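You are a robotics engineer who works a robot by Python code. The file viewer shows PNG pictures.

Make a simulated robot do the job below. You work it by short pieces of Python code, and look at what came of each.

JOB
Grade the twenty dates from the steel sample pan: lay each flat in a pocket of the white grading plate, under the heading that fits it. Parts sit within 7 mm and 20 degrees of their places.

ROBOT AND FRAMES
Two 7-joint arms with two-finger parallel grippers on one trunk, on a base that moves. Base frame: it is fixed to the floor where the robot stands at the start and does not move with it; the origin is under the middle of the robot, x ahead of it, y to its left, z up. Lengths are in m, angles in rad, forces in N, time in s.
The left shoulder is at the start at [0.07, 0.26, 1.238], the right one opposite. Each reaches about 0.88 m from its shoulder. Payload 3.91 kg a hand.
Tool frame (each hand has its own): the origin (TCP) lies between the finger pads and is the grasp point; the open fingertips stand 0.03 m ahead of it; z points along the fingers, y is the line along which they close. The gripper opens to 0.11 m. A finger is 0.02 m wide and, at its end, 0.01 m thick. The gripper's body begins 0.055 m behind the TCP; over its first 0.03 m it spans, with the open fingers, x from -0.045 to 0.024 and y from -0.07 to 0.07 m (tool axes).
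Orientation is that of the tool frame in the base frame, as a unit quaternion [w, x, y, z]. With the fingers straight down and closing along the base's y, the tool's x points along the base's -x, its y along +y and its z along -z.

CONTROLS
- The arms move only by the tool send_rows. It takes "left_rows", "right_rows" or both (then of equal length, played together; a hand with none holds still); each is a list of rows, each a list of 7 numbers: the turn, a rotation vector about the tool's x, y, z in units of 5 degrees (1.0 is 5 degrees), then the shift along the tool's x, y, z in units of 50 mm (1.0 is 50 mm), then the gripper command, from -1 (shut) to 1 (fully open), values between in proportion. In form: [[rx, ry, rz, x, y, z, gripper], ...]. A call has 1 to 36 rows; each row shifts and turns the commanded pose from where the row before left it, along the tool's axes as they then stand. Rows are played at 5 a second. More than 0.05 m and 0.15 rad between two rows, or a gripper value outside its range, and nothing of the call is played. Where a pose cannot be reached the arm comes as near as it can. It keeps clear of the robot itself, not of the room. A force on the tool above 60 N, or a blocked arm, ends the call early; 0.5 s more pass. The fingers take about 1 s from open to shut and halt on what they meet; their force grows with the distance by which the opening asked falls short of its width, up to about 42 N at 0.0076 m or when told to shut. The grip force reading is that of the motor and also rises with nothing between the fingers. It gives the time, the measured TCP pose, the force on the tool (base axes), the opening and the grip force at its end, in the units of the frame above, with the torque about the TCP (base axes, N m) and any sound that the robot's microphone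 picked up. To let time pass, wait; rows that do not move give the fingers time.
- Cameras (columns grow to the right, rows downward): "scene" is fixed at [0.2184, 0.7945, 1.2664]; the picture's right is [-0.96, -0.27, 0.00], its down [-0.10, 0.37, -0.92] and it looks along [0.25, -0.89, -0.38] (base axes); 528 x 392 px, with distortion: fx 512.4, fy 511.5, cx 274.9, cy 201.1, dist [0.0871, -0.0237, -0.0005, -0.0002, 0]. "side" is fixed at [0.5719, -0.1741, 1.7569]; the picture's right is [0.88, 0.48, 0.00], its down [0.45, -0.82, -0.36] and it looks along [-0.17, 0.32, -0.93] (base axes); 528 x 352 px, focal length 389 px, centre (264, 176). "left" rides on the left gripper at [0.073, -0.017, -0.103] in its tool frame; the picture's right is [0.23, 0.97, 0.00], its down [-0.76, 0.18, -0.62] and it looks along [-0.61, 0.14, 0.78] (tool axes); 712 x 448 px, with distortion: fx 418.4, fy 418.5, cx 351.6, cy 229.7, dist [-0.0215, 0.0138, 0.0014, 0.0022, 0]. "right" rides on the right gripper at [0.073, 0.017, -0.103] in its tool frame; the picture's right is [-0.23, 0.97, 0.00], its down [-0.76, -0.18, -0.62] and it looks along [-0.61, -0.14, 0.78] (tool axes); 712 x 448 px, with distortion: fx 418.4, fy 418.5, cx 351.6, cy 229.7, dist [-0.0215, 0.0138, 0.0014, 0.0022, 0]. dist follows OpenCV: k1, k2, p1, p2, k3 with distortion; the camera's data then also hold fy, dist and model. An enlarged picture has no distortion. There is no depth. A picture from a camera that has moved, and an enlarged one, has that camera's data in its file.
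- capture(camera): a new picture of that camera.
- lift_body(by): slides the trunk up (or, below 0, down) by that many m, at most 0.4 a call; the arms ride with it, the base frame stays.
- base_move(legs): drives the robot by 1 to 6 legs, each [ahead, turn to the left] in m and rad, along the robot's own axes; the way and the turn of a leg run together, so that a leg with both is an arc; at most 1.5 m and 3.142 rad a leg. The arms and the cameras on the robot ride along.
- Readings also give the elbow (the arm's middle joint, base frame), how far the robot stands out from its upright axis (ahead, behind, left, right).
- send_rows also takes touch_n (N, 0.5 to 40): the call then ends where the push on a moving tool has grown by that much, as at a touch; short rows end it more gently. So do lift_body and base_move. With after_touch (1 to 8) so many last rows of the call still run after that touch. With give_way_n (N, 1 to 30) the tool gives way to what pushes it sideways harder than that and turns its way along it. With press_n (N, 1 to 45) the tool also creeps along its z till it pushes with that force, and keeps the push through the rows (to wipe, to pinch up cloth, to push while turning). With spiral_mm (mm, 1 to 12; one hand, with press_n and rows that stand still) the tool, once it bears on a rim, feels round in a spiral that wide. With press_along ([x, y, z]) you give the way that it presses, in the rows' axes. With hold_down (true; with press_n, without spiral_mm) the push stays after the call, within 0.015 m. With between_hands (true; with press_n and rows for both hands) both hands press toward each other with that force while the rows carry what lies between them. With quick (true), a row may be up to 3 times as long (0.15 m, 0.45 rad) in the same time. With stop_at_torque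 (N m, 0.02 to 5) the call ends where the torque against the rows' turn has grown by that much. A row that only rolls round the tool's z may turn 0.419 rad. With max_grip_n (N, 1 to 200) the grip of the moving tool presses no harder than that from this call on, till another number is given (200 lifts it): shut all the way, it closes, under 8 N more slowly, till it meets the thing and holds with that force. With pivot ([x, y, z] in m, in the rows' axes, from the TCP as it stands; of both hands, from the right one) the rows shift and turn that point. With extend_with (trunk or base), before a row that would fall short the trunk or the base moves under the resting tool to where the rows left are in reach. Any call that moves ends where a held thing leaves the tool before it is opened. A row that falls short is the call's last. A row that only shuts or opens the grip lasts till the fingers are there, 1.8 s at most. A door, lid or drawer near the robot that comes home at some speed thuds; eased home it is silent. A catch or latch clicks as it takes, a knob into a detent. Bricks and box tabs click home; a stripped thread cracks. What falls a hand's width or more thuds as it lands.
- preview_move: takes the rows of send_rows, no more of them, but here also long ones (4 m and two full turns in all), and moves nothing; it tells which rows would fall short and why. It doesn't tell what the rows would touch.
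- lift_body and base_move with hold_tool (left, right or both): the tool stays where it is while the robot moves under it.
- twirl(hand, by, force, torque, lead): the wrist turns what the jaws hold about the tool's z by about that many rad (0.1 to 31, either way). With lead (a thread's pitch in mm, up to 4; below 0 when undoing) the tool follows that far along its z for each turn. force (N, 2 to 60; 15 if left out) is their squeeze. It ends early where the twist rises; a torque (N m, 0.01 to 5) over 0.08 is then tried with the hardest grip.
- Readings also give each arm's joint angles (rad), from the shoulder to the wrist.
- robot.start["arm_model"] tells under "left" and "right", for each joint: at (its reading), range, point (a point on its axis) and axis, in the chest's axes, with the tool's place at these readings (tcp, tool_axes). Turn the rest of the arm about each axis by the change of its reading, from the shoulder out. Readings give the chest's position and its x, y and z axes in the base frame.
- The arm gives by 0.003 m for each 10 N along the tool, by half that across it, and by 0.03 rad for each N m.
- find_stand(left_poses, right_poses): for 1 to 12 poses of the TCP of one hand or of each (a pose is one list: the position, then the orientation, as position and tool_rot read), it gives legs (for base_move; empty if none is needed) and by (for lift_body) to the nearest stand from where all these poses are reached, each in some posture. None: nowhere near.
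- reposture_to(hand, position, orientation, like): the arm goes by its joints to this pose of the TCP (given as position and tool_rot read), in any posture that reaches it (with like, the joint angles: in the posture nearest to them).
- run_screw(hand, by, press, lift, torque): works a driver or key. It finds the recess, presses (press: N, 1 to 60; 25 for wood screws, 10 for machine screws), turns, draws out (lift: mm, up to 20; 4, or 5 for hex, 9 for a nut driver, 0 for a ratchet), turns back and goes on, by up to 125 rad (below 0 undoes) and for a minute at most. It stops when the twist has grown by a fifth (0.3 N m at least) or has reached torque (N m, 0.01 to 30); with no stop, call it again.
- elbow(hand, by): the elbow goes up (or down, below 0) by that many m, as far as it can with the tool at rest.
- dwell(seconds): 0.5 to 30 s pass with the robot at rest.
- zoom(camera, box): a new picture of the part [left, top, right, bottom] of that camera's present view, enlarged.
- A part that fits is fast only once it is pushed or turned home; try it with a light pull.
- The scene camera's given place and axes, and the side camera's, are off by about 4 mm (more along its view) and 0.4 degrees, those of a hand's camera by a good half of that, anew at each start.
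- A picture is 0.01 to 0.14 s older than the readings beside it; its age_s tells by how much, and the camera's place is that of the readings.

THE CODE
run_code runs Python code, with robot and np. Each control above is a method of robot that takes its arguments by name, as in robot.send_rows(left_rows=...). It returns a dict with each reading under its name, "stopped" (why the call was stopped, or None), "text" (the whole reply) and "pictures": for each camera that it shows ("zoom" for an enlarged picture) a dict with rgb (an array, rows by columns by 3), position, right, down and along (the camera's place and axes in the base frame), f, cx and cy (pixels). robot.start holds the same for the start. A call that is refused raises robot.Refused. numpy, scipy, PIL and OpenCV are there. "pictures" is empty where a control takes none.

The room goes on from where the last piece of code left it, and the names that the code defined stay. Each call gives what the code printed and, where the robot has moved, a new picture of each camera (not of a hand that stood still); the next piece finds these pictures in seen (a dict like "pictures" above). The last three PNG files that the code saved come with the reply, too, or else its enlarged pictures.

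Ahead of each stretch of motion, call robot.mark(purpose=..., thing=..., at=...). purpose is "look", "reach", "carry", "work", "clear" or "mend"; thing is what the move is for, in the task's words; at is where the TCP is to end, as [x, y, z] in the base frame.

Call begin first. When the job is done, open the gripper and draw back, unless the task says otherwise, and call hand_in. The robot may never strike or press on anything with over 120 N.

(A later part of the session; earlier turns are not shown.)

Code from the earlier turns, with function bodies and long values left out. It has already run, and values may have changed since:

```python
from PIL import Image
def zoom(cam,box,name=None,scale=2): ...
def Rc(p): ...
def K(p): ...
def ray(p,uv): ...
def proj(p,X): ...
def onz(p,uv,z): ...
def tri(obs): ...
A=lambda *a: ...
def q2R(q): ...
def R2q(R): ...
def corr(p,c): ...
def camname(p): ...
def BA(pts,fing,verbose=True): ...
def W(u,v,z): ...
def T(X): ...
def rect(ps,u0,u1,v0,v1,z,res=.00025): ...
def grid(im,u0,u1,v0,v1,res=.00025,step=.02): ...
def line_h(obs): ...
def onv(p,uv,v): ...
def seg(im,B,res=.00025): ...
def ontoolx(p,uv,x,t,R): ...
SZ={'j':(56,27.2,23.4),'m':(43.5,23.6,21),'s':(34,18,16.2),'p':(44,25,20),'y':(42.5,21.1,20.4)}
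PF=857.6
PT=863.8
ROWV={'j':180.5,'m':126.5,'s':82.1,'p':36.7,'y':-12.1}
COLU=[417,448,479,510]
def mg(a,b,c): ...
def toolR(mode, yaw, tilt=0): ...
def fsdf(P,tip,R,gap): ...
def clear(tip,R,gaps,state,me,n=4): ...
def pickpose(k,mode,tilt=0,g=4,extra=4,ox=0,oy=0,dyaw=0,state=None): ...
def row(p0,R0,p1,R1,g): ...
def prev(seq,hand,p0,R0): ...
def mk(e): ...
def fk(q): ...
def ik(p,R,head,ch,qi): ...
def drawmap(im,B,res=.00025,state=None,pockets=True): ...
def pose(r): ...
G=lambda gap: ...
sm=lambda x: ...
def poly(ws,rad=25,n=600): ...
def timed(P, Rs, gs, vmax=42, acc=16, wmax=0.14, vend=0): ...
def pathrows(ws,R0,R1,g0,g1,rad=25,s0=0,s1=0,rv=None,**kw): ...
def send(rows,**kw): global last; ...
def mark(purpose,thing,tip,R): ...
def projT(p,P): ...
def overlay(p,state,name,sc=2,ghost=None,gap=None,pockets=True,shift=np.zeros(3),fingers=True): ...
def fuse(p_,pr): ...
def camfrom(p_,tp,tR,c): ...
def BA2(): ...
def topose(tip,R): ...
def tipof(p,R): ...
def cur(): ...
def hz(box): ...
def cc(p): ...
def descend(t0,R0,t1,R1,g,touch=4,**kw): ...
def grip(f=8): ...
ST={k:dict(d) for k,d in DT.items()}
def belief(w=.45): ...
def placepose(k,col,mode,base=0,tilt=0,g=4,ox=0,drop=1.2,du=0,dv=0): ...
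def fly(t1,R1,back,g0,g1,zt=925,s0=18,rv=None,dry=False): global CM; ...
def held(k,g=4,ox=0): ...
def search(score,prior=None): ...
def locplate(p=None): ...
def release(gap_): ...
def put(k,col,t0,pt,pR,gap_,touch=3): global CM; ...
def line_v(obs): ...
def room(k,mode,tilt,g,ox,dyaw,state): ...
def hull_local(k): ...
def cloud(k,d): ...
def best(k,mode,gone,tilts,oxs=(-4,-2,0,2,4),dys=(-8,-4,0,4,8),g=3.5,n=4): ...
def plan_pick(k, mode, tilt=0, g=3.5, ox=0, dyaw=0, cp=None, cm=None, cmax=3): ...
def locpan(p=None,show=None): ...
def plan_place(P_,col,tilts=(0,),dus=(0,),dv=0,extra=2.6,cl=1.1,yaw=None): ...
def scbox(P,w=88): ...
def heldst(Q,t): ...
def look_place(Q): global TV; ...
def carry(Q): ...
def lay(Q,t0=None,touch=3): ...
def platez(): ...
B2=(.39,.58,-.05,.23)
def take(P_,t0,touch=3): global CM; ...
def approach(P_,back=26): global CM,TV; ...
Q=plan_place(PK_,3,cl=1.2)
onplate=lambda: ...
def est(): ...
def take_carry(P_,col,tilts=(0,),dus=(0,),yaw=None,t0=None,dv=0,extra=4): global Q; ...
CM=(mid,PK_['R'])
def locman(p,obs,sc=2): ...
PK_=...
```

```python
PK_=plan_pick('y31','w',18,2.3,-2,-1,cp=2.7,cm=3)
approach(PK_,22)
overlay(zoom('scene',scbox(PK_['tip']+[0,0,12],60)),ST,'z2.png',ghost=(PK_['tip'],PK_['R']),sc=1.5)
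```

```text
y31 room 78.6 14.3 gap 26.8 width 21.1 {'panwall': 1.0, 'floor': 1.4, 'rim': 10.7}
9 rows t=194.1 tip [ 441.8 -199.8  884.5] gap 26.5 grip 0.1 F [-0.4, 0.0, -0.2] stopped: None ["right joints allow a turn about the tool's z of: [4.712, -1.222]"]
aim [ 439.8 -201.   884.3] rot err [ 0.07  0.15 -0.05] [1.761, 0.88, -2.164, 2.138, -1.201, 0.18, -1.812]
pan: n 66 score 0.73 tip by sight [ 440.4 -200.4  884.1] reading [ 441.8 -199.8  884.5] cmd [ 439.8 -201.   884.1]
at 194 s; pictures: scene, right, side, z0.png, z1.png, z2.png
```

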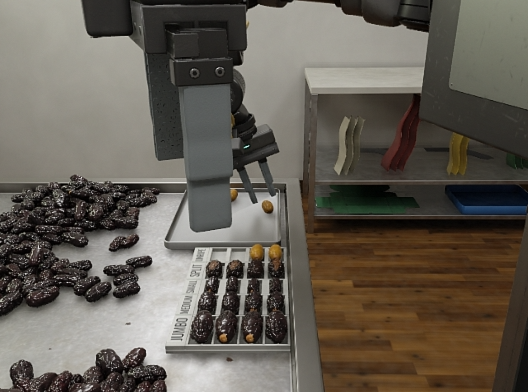

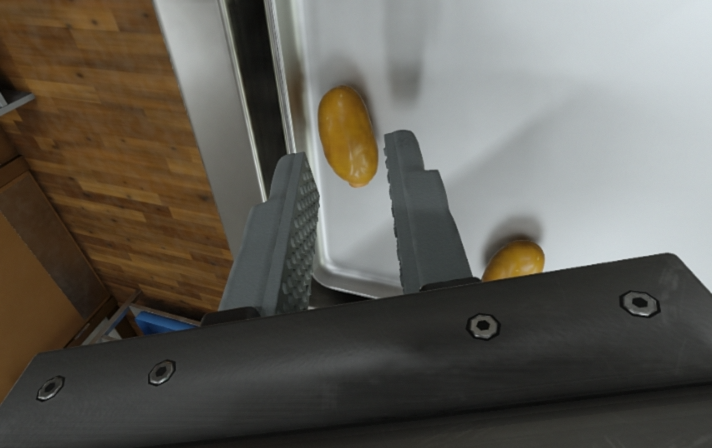

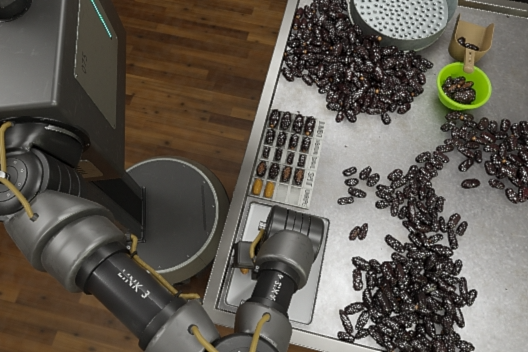

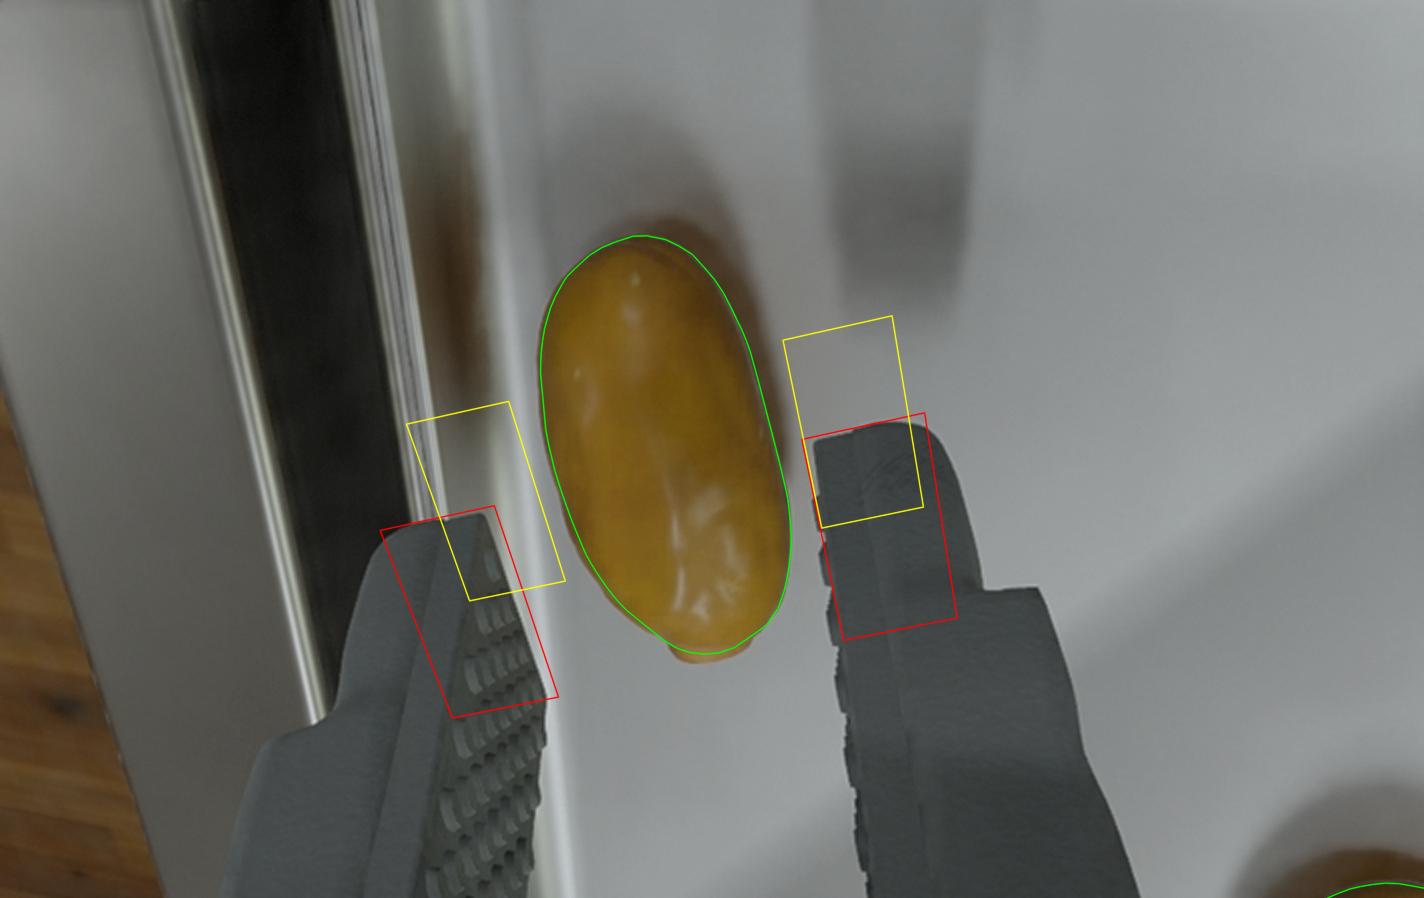

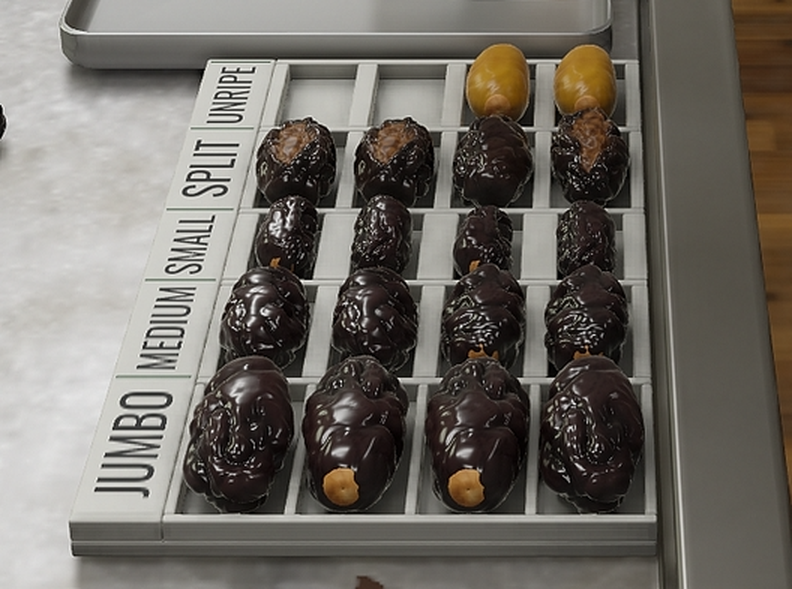

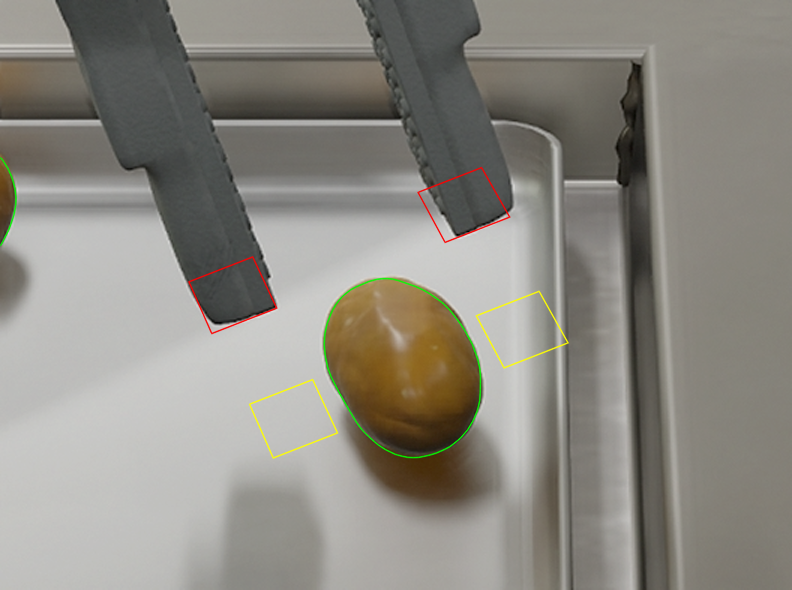

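```python
take_carry(PK_,2,tilts=(14,16),dus=(0,),extra=3.6,t0=A(440.6,-200.4,884.6))
```

```text
5 rows t=195.5 tip [ 432.7 -202.9  863.4] gap 26.5 grip 0.1 F [0.2, -0.1, -0.5] stopped: None ["right joints allow a turn about the tool's z of: [4.712, -1.222]"]
1 rows t=196.4 tip [ 432.8 -203.2  863.4] gap 20.5 grip 10.4 F [-0.9, 0.4, 1.0] stopped: None ["right joints allow a turn about the tool's z of: [4.712, -1.222]"]
place y31 2 above floor 4.1 tilt 14 du 0 {'plate': 1.1, 'y23': 1.2, 'p21': 20.2, 'p35': 20.3}
9 rows t=198.7 tip [480.  -14.6 880.8] gap 20.4 grip 10.3 F [-0.4, 0.0, 0.4] stopped: None ["right joints allow a turn about the tool's z of: [4.363, -1.745]"]
aim [481.5 -14.1 883.3] rot err [-0.14 -0.43 -0.17] [1.679, 0.45, -2.018, 1.838, -1.129, 0.234, -1.417]
plate: n 35 score 0.74 tip by sight [479.8 -14.1 883. ] reading [480.  -14.6 880.8] cmd [481.5 -14.1 883.3]
at 199 s; pictures: scene, right, side, z2.png, z0.png, z1.png
```

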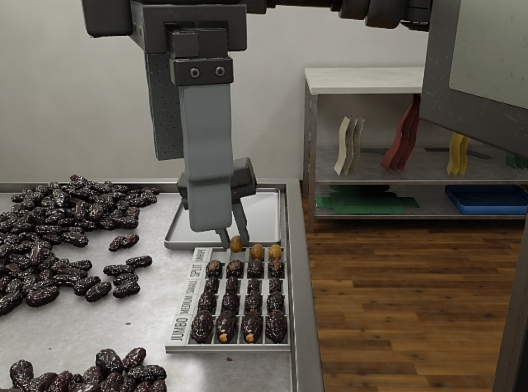

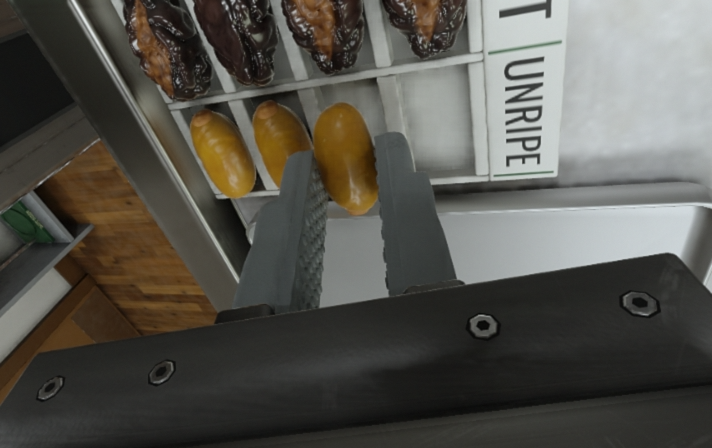

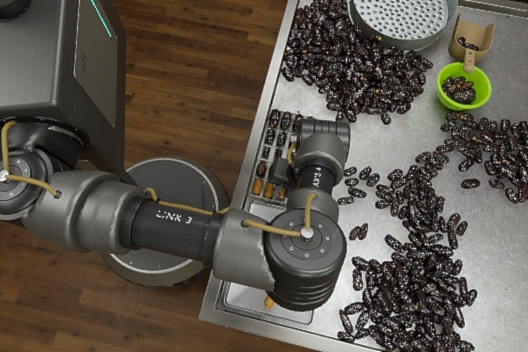

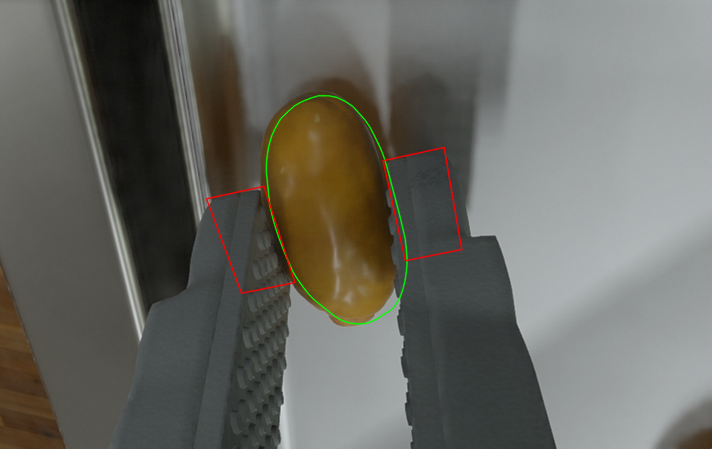

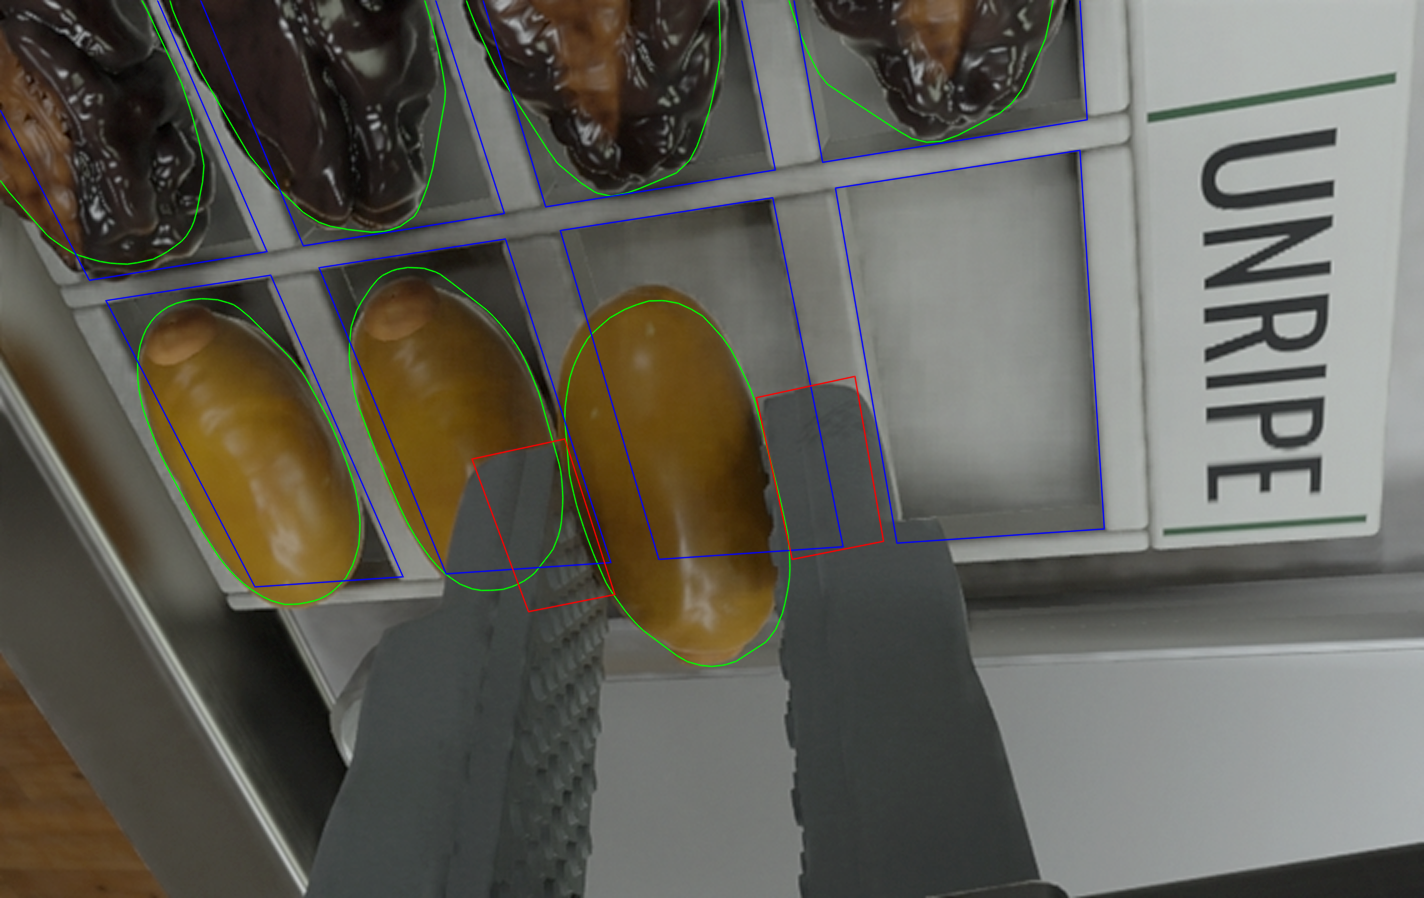

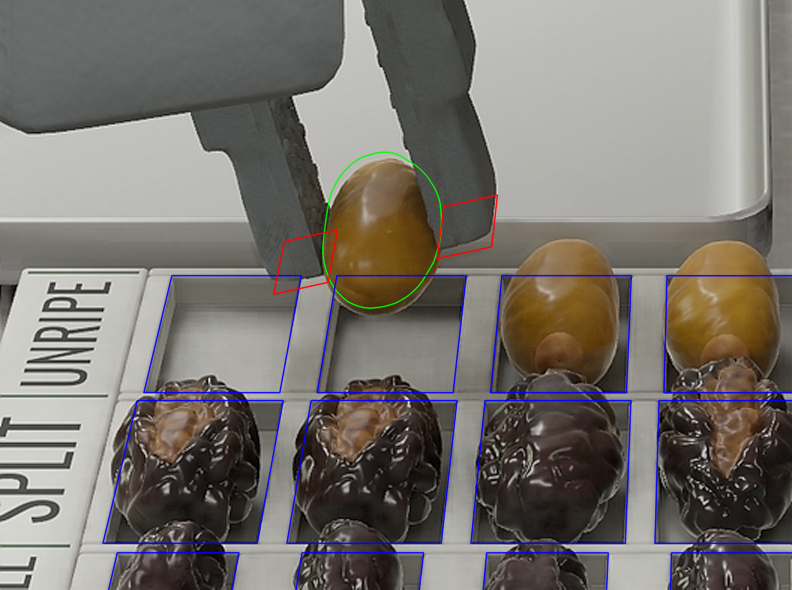

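```python
Q['tip']+=[.3,-.8,.5]; Q['gap']=24.5
if lay(Q,A(480.8,-14.1,882.7)):
    overlay(hz([150,20,570,284]),ST,'z2.png',sc=1)
    PK_=plan_pick('y43','w',12,3.2,0,0,cp=3,cm=3)
    approach(PK_,24)
```

```text
3 rows t=199.8 tip [478.7 -14.5 869.3] gap 20.4 grip 9.9 F [0.8, 0.2, -1.1] stopped: None ["right joints allow a turn about the tool's z of: [4.363, -1.745]"]
1 rows t=200.4 tip [479.  -14.5 869.1] gap 24.0 grip 0.0 F [0.2, 0.3, -0.2] stopped: None ["right joints allow a turn about the tool's z of: [4.363, -1.745]"]
y43 room 70.9 77.9 gap 27.2 width 21.2 {'floor': 2.6, 'panwall': 14.4}
10 rows t=202.9 tip [ 512.7 -260.1  888.6] gap 27.1 grip 0.0 F [0.1, -0.3, 0.3] stopped: None ["right joints allow a turn about the tool's z of: [4.712, -1.222]"]
aim [ 511.6 -260.5  885.8] rot err [ 0.16  0.05 -0.28] [1.82, 1.073, -2.187, 1.948, -1.206, 0.178, -1.794]
pan: n 42 score 0.92 tip by sight [ 510.6 -260.1  887.5] reading [ 512.7 -260.1  888.6] cmd [ 511.6 -260.5  887.4]
at 203 s; pictures: scene, right, side, z2.png, z0.png, z1.png
```

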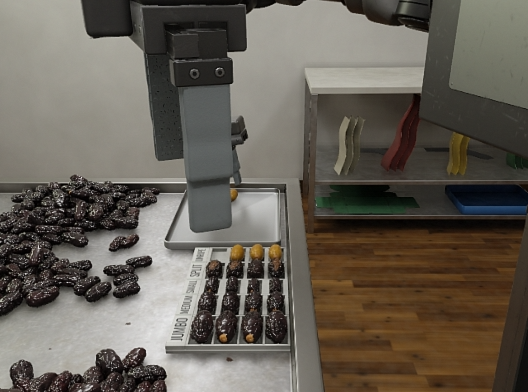

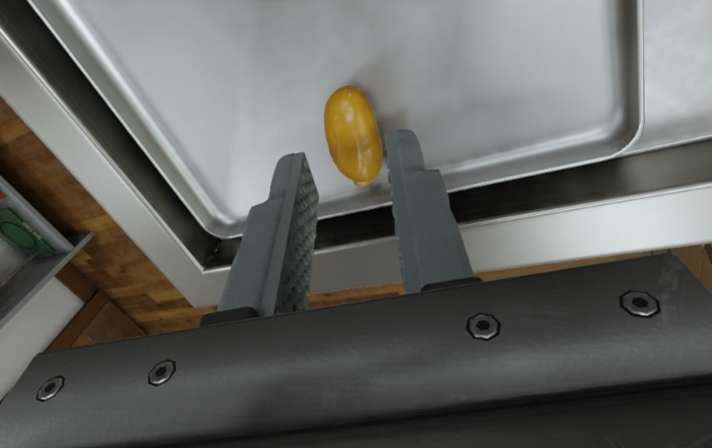

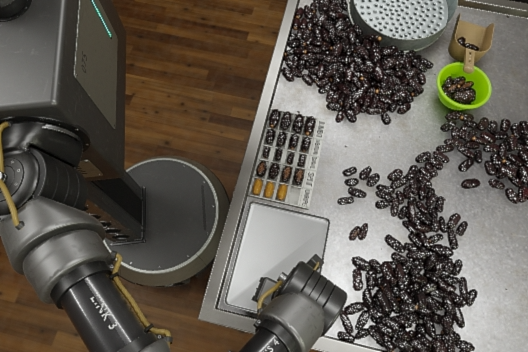

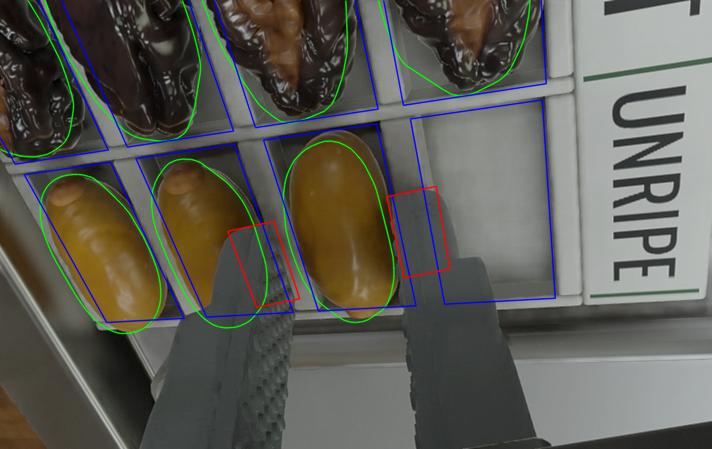

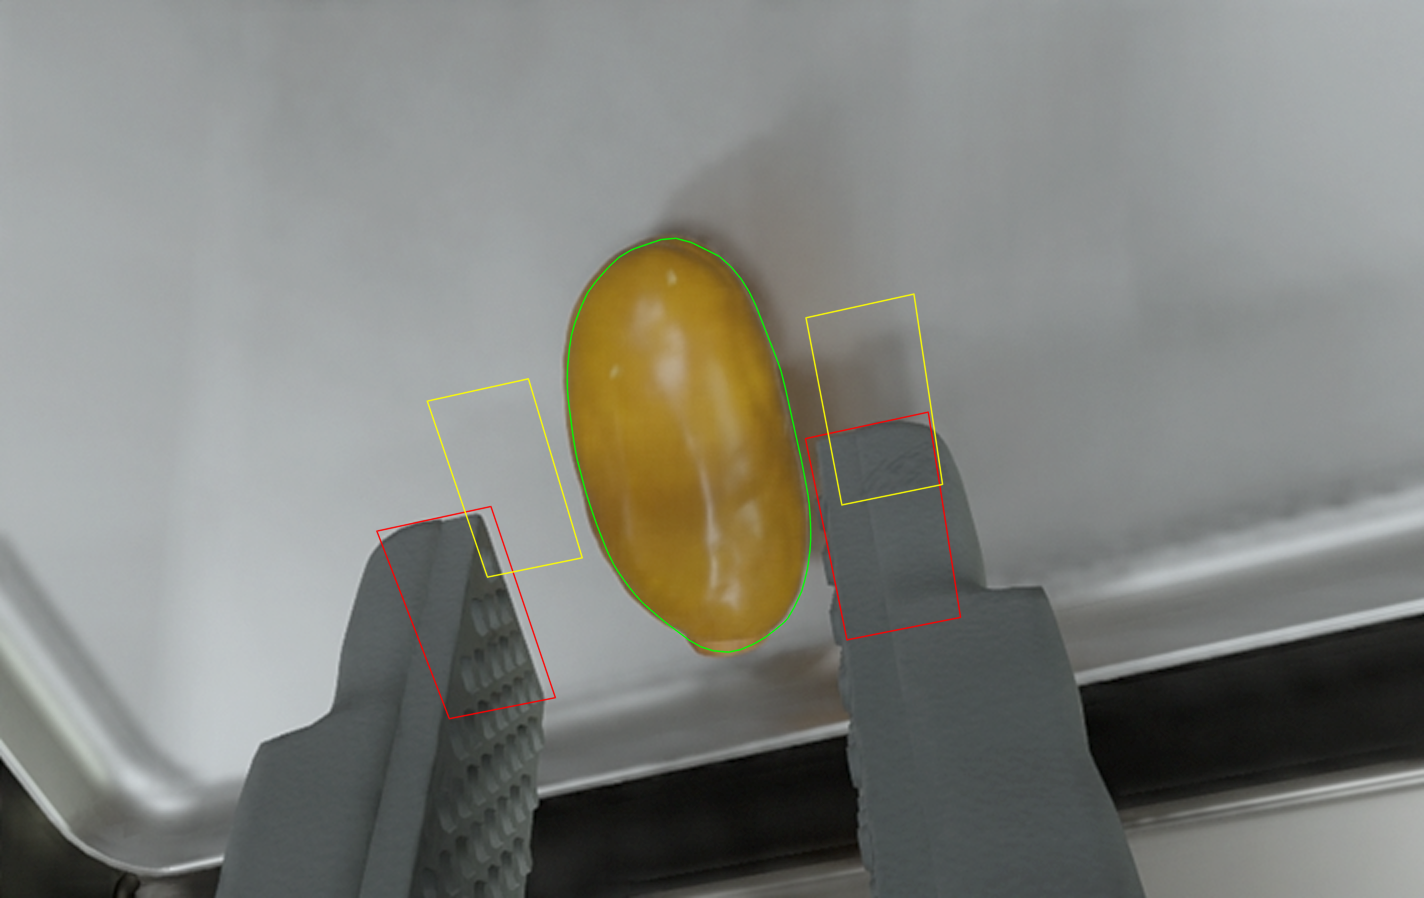

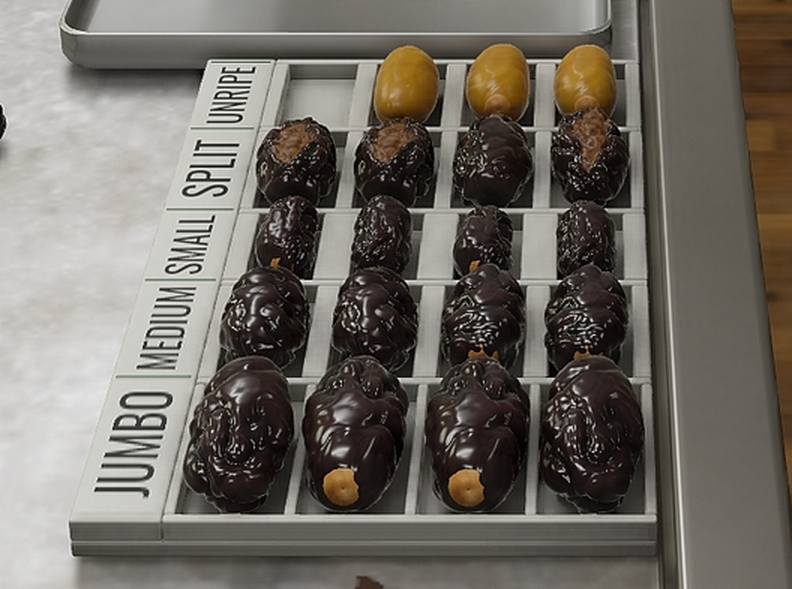

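```python
ST['y31'].update(u=480,v=-11.3)
take_carry(PK_,3,tilts=(12,14,16),dus=(.3,),extra=3.6)
```

```text
6 rows t=204.5 tip [ 507.8 -259.   861.1] gap 27.1 grip 0.0 F [-0.4, 0.9, 0.2] stopped: None ["right joints allow a turn about the tool's z of: [4.712, -1.222]"]
1 rows t=205.5 tip [ 507.2 -259.3  861.6] gap 20.2 grip 7.5 F [-0.4, 0.5, -0.1] stopped: None ["right joints allow a turn about the tool's z of: [4.712, -1.222]"]
place y43 3 above floor 5.2 tilt 14 du 0.3 {'plate': 1.1, 'y31': 1.1, 'p21': 18.4, 'p35': 19.6}
11 rows t=208.1 tip [510.9 -12.  882.4] gap 20.0 grip 7.5 F [-0.9, 0.5, -0.1] stopped: None ["right joints allow a turn about the tool's z of: [4.538, -1.571]"]
aim [512.6 -12.1 883.5] rot err [ 0.16 -0.04 -0.03] [1.691, 0.435, -2.039, 1.716, -1.133, 0.297, -1.524]
plate: n 3 score 0.79 tip by sight [510.8 -16.5 884.8] reading [510.9 -12.  882.4] cmd [512.6 -12.1 883.5]
at 208 s; pictures: scene, right, side, z2.png, z0.png, z1.png
```

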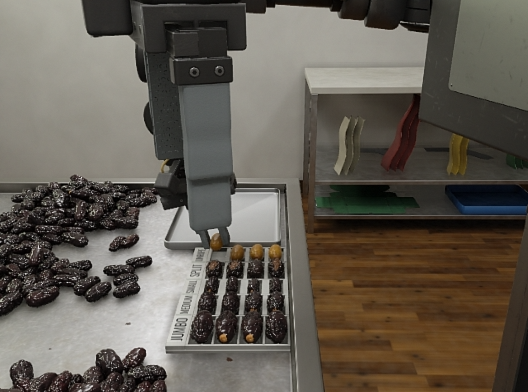

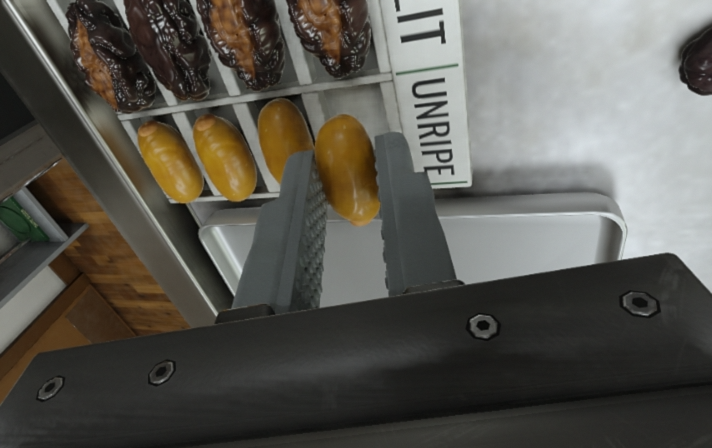

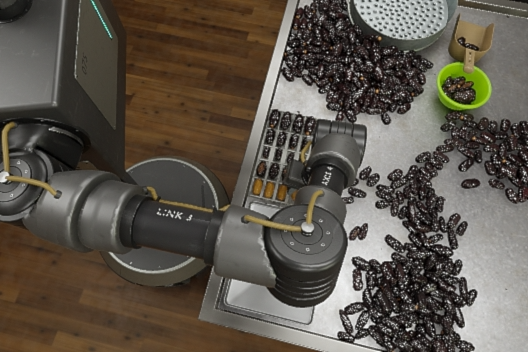

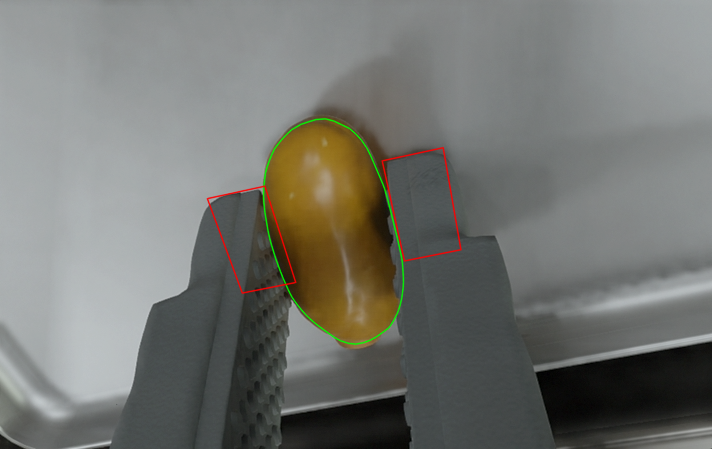

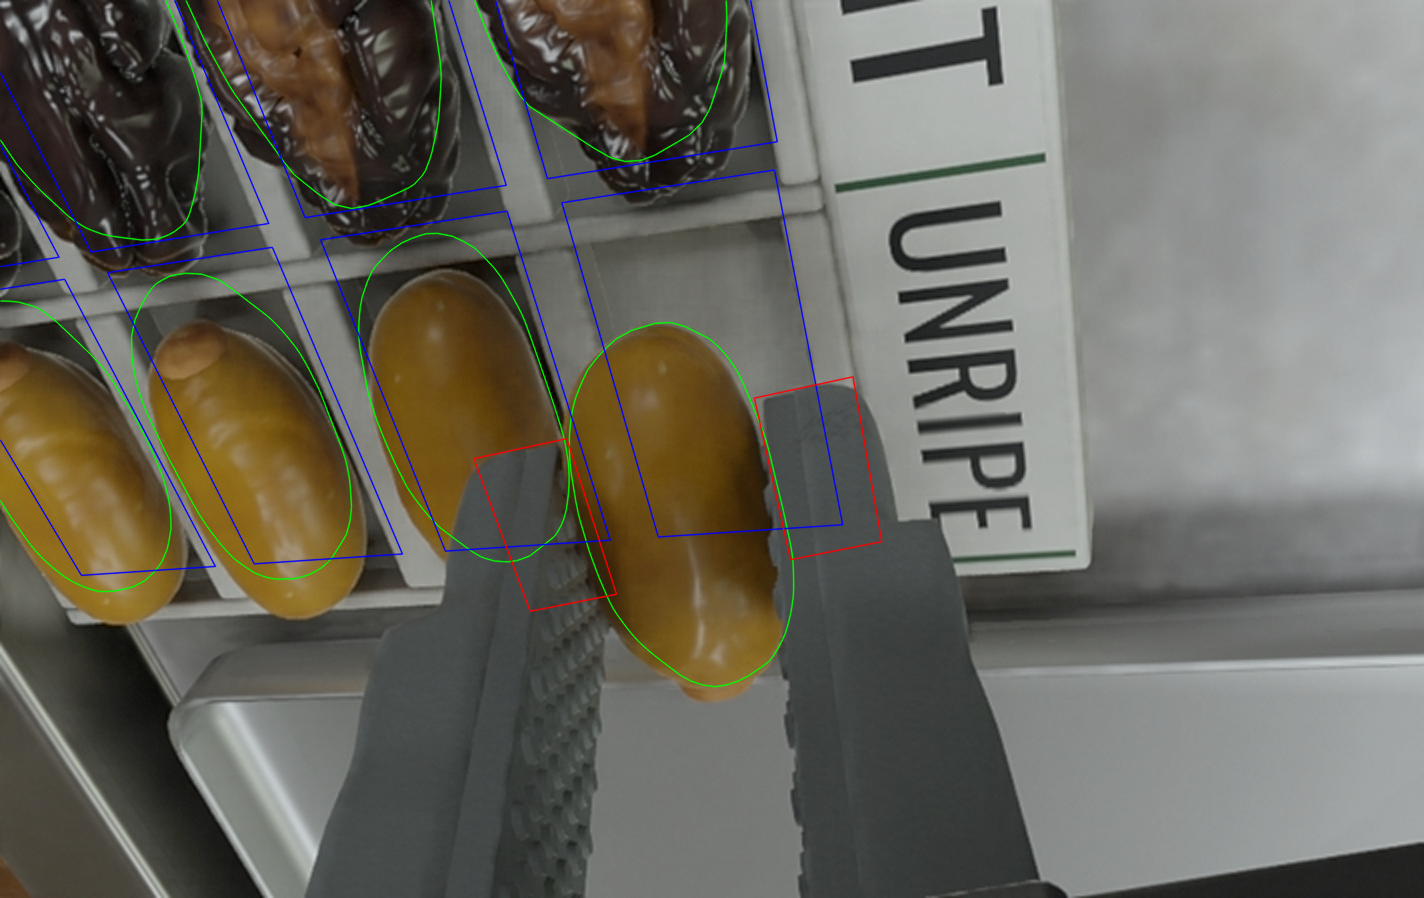

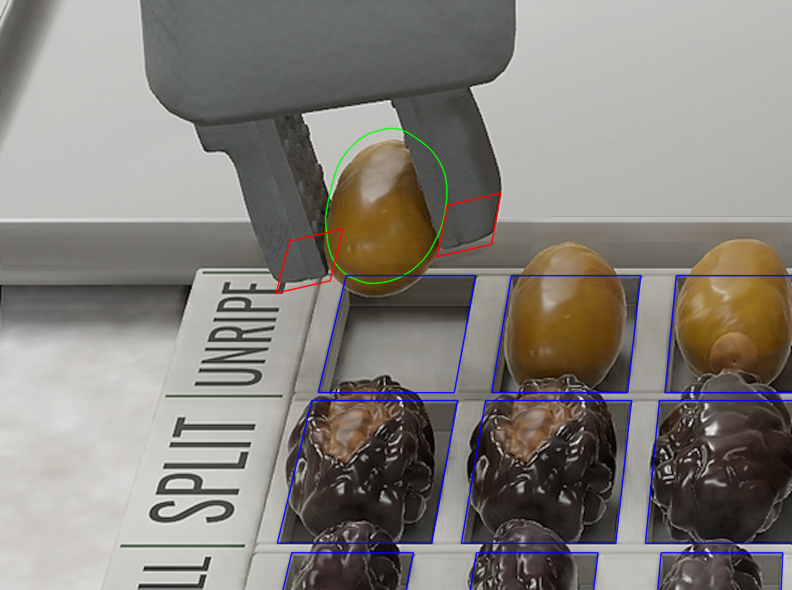

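```python
TV=locman(hz([150,20,570,284]),[((528.3,12.1,864.5),(836,188)),((548.9,12.2,864.5),(1045,157)),((549,-34.1,864.5),(1075,553)),((460.15,9.9,PT),(285,290)),((491.15,9.9,PT),(515,256))])
assert np.linalg.norm(TV-CM[0])<3.5
Q['tip']+=[0,.3,0]; Q['gap']=24.2
if lay(Q,.45*TV+.55*CM[0]):
    overlay(hz([150,20,570,284]),ST,'z2.png',sc=1)
    t0,R0=belief(); te=A(490,-150,1010); Re=toolR('w',0,0)
    rows=pathrows([t0,t0-R0[:,2]*90,te],R0,Re,G(24.2),1,rad=[(60,70)],s0=30)
    pv=robot.preview_move(right_rows=rows)['text']; print(pv)
    if 'every row' in pv:
        mark('clear','white grading plate',te,Re); send(rows); CM=(te,Re)
        pz=platez(); Image.fromarray(grid(rect(pz,*B2,.868),*B2)).save('z0.png'); zoom('scene',[165,235,305,360],'z1.png',2.4)
```

```text
tip by corners [510.1 -12.3 882.5] res [ 0.5  0.9 -0.4  0.6 -0.2  0.2 -1.2 -1.1  1.1 -0.8]
3 rows t=209.2 tip [509.1 -12.1 870.2] gap 20.0 grip 7.6 F [-1.0, -0.3, -0.3] stopped: None ["right joints allow a turn about the tool's z of: [4.538, -1.571]"]
1 rows t=209.7 tip [509.4 -11.9 870.2] gap 24.1 grip 0.2 F [0.5, -1.1, -0.6] stopped: None ["right joints allow a turn about the tool's z of: [4.538, -1.571]"]
every row is in reach
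8 rows t=211.7 tip [ 491.6 -150.2 1010.4] gap 110.0 grip 0.1 F [0.4, 0.3, -0.1] stopped: None ["right joints allow a turn about the tool's z of: [4.363, -1.571]"]
at 212 s; pictures: scene, right, side, z2.png, z0.png, z1.png
```

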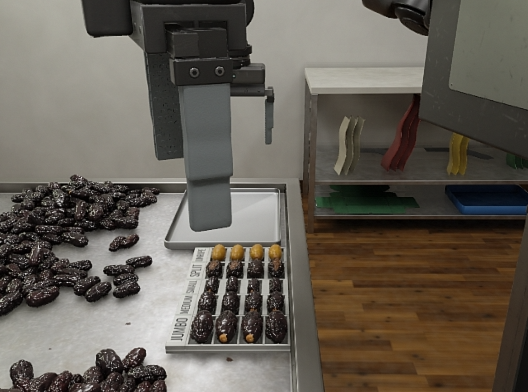

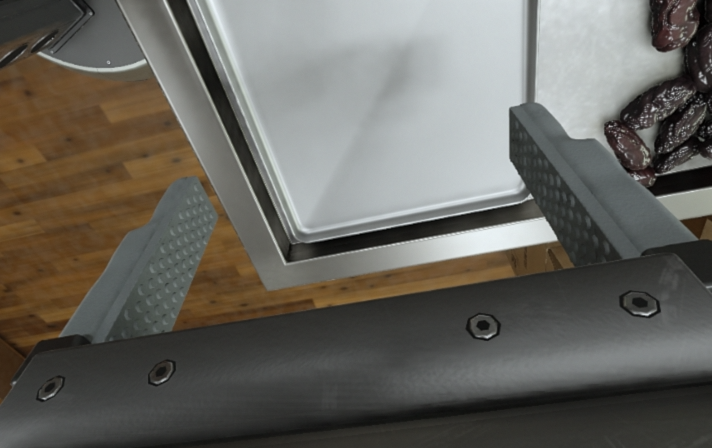

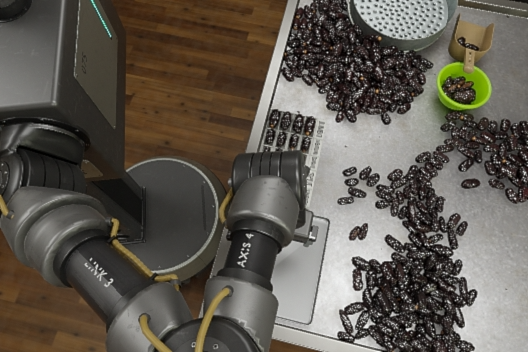

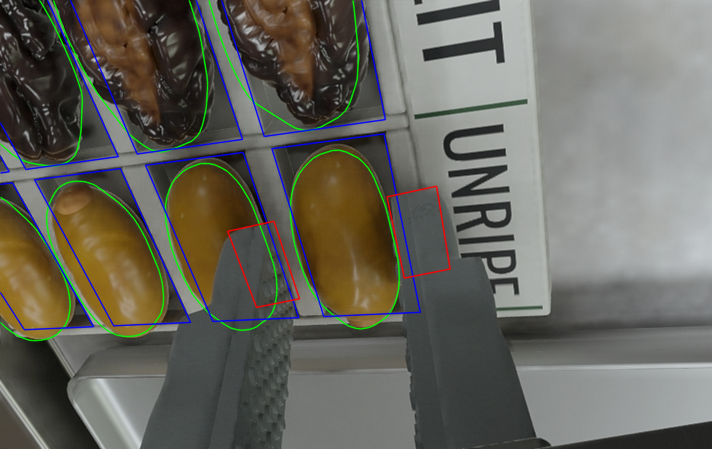

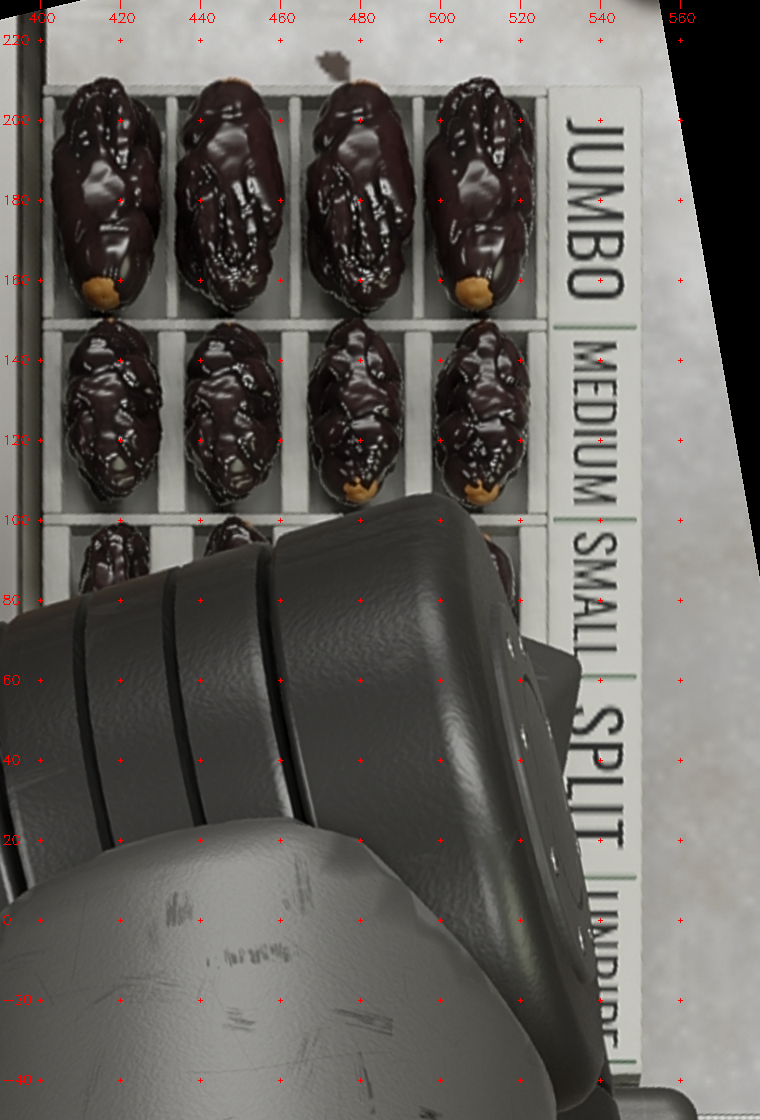

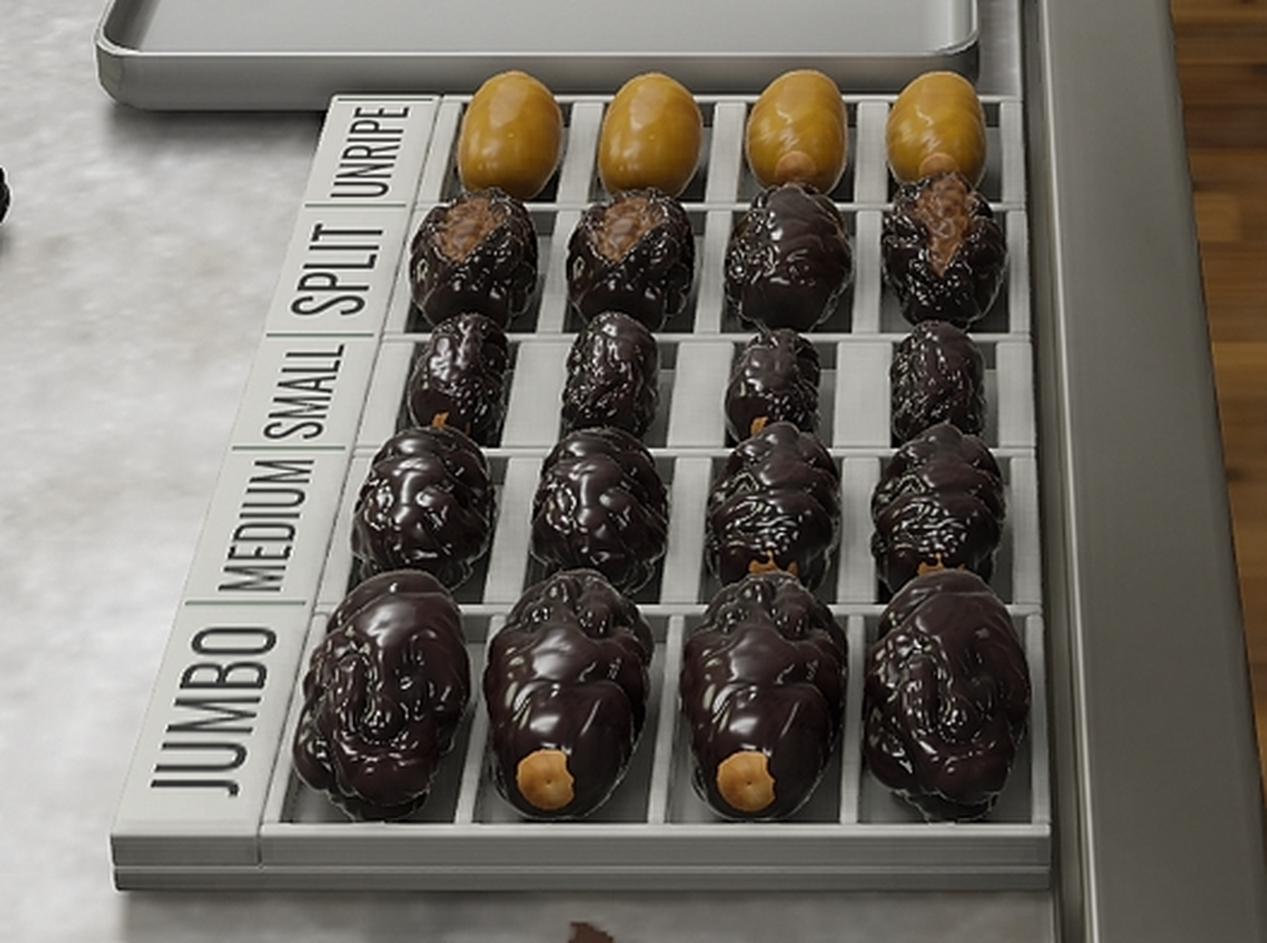

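```python
ideal={k:dict(u=min(COLU,key=lambda c:abs(c-d['u'])),v=ROWV[k[0]],yaw=0,z=PF+SZ[k[0]][2]/2) for k,d in ST.items()}
print(len(ideal),len({(d['u'],d['v']) for d in ideal.values()}))
overlay(zoom('scene',[190,236,296,312]),ideal,'z0.png',sc=2.4,pockets=False,fingers=False)
overlay(zoom('scene',[182,280,296,360]),ideal,'z1.png',sc=2.4,pockets=False,fingers=False)
```

```text
20 20
at 212 s; pictures: z0.png, z1.png
```

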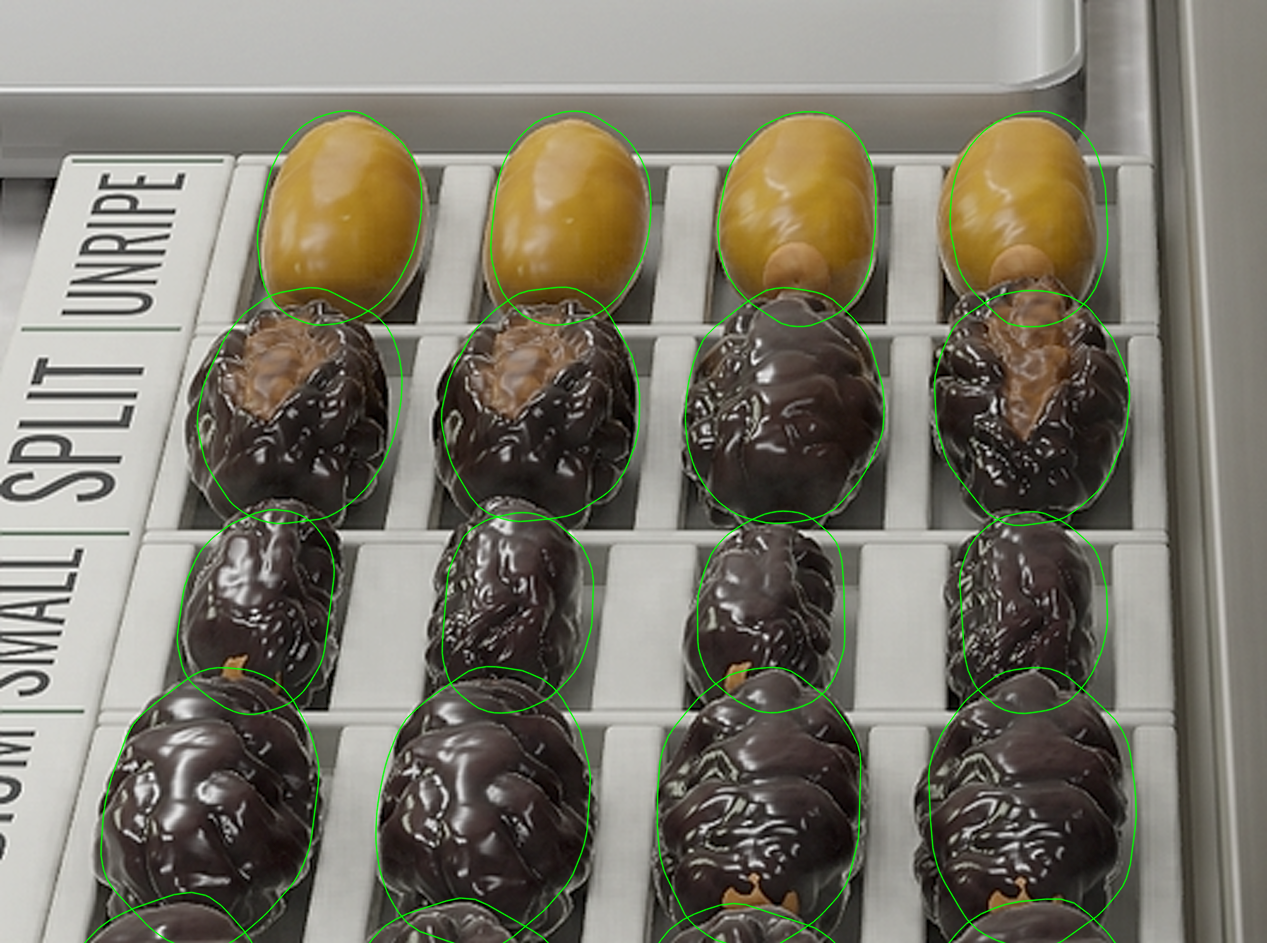

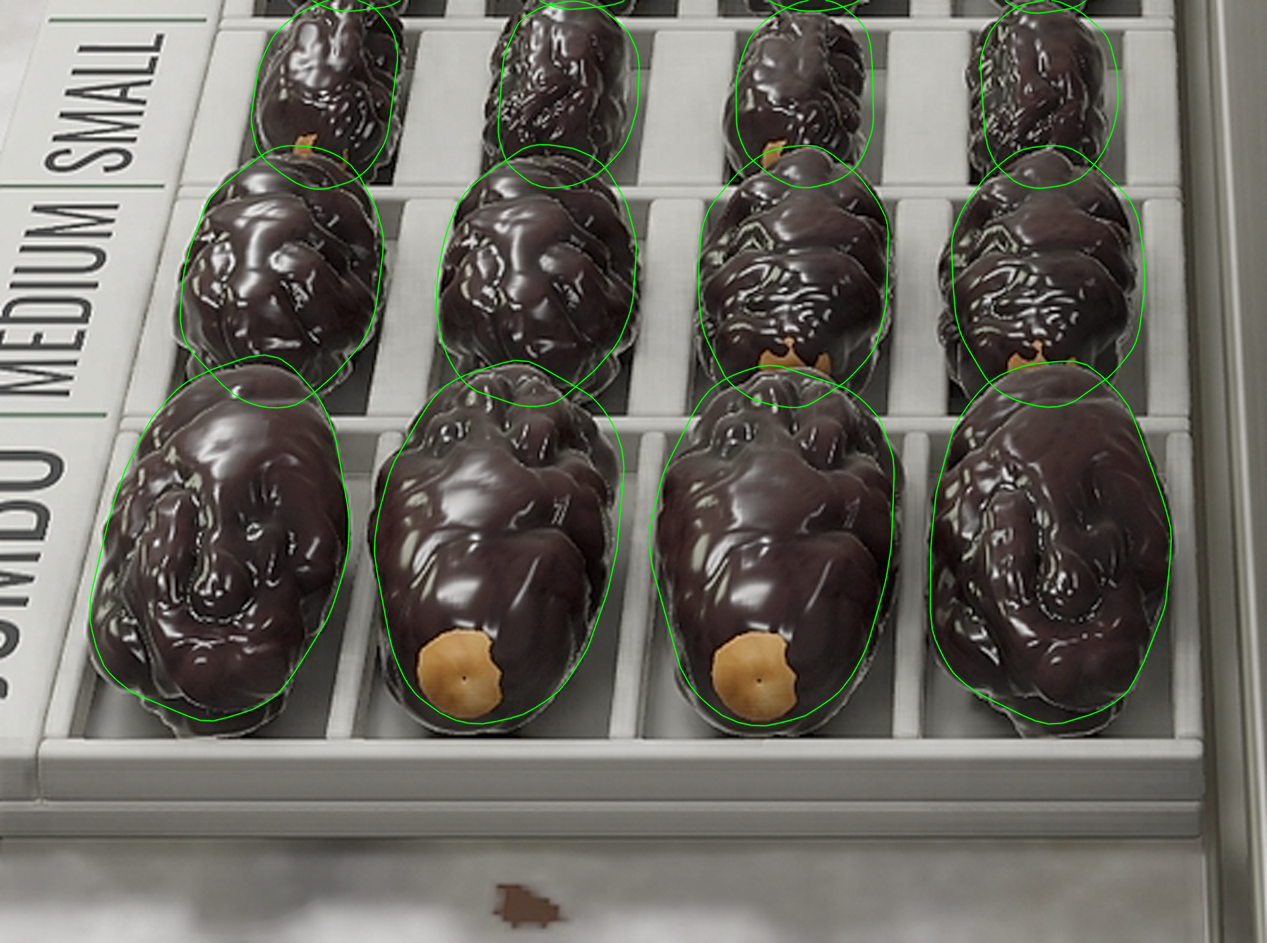

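```python
from PIL import Image
for c in ["scene","side"]:
    r = robot.capture(camera=c)
    im = Image.fromarray(r["pictures"][c]["rgb"])
    im = im.resize((im.width*2, im.height*2), Image.LANCZOS)
    im.save(f"final_{c}.png")
print(r["text"])
```

```text
taken
at 212 s; pictures: final_scene.png, final_side.png
```

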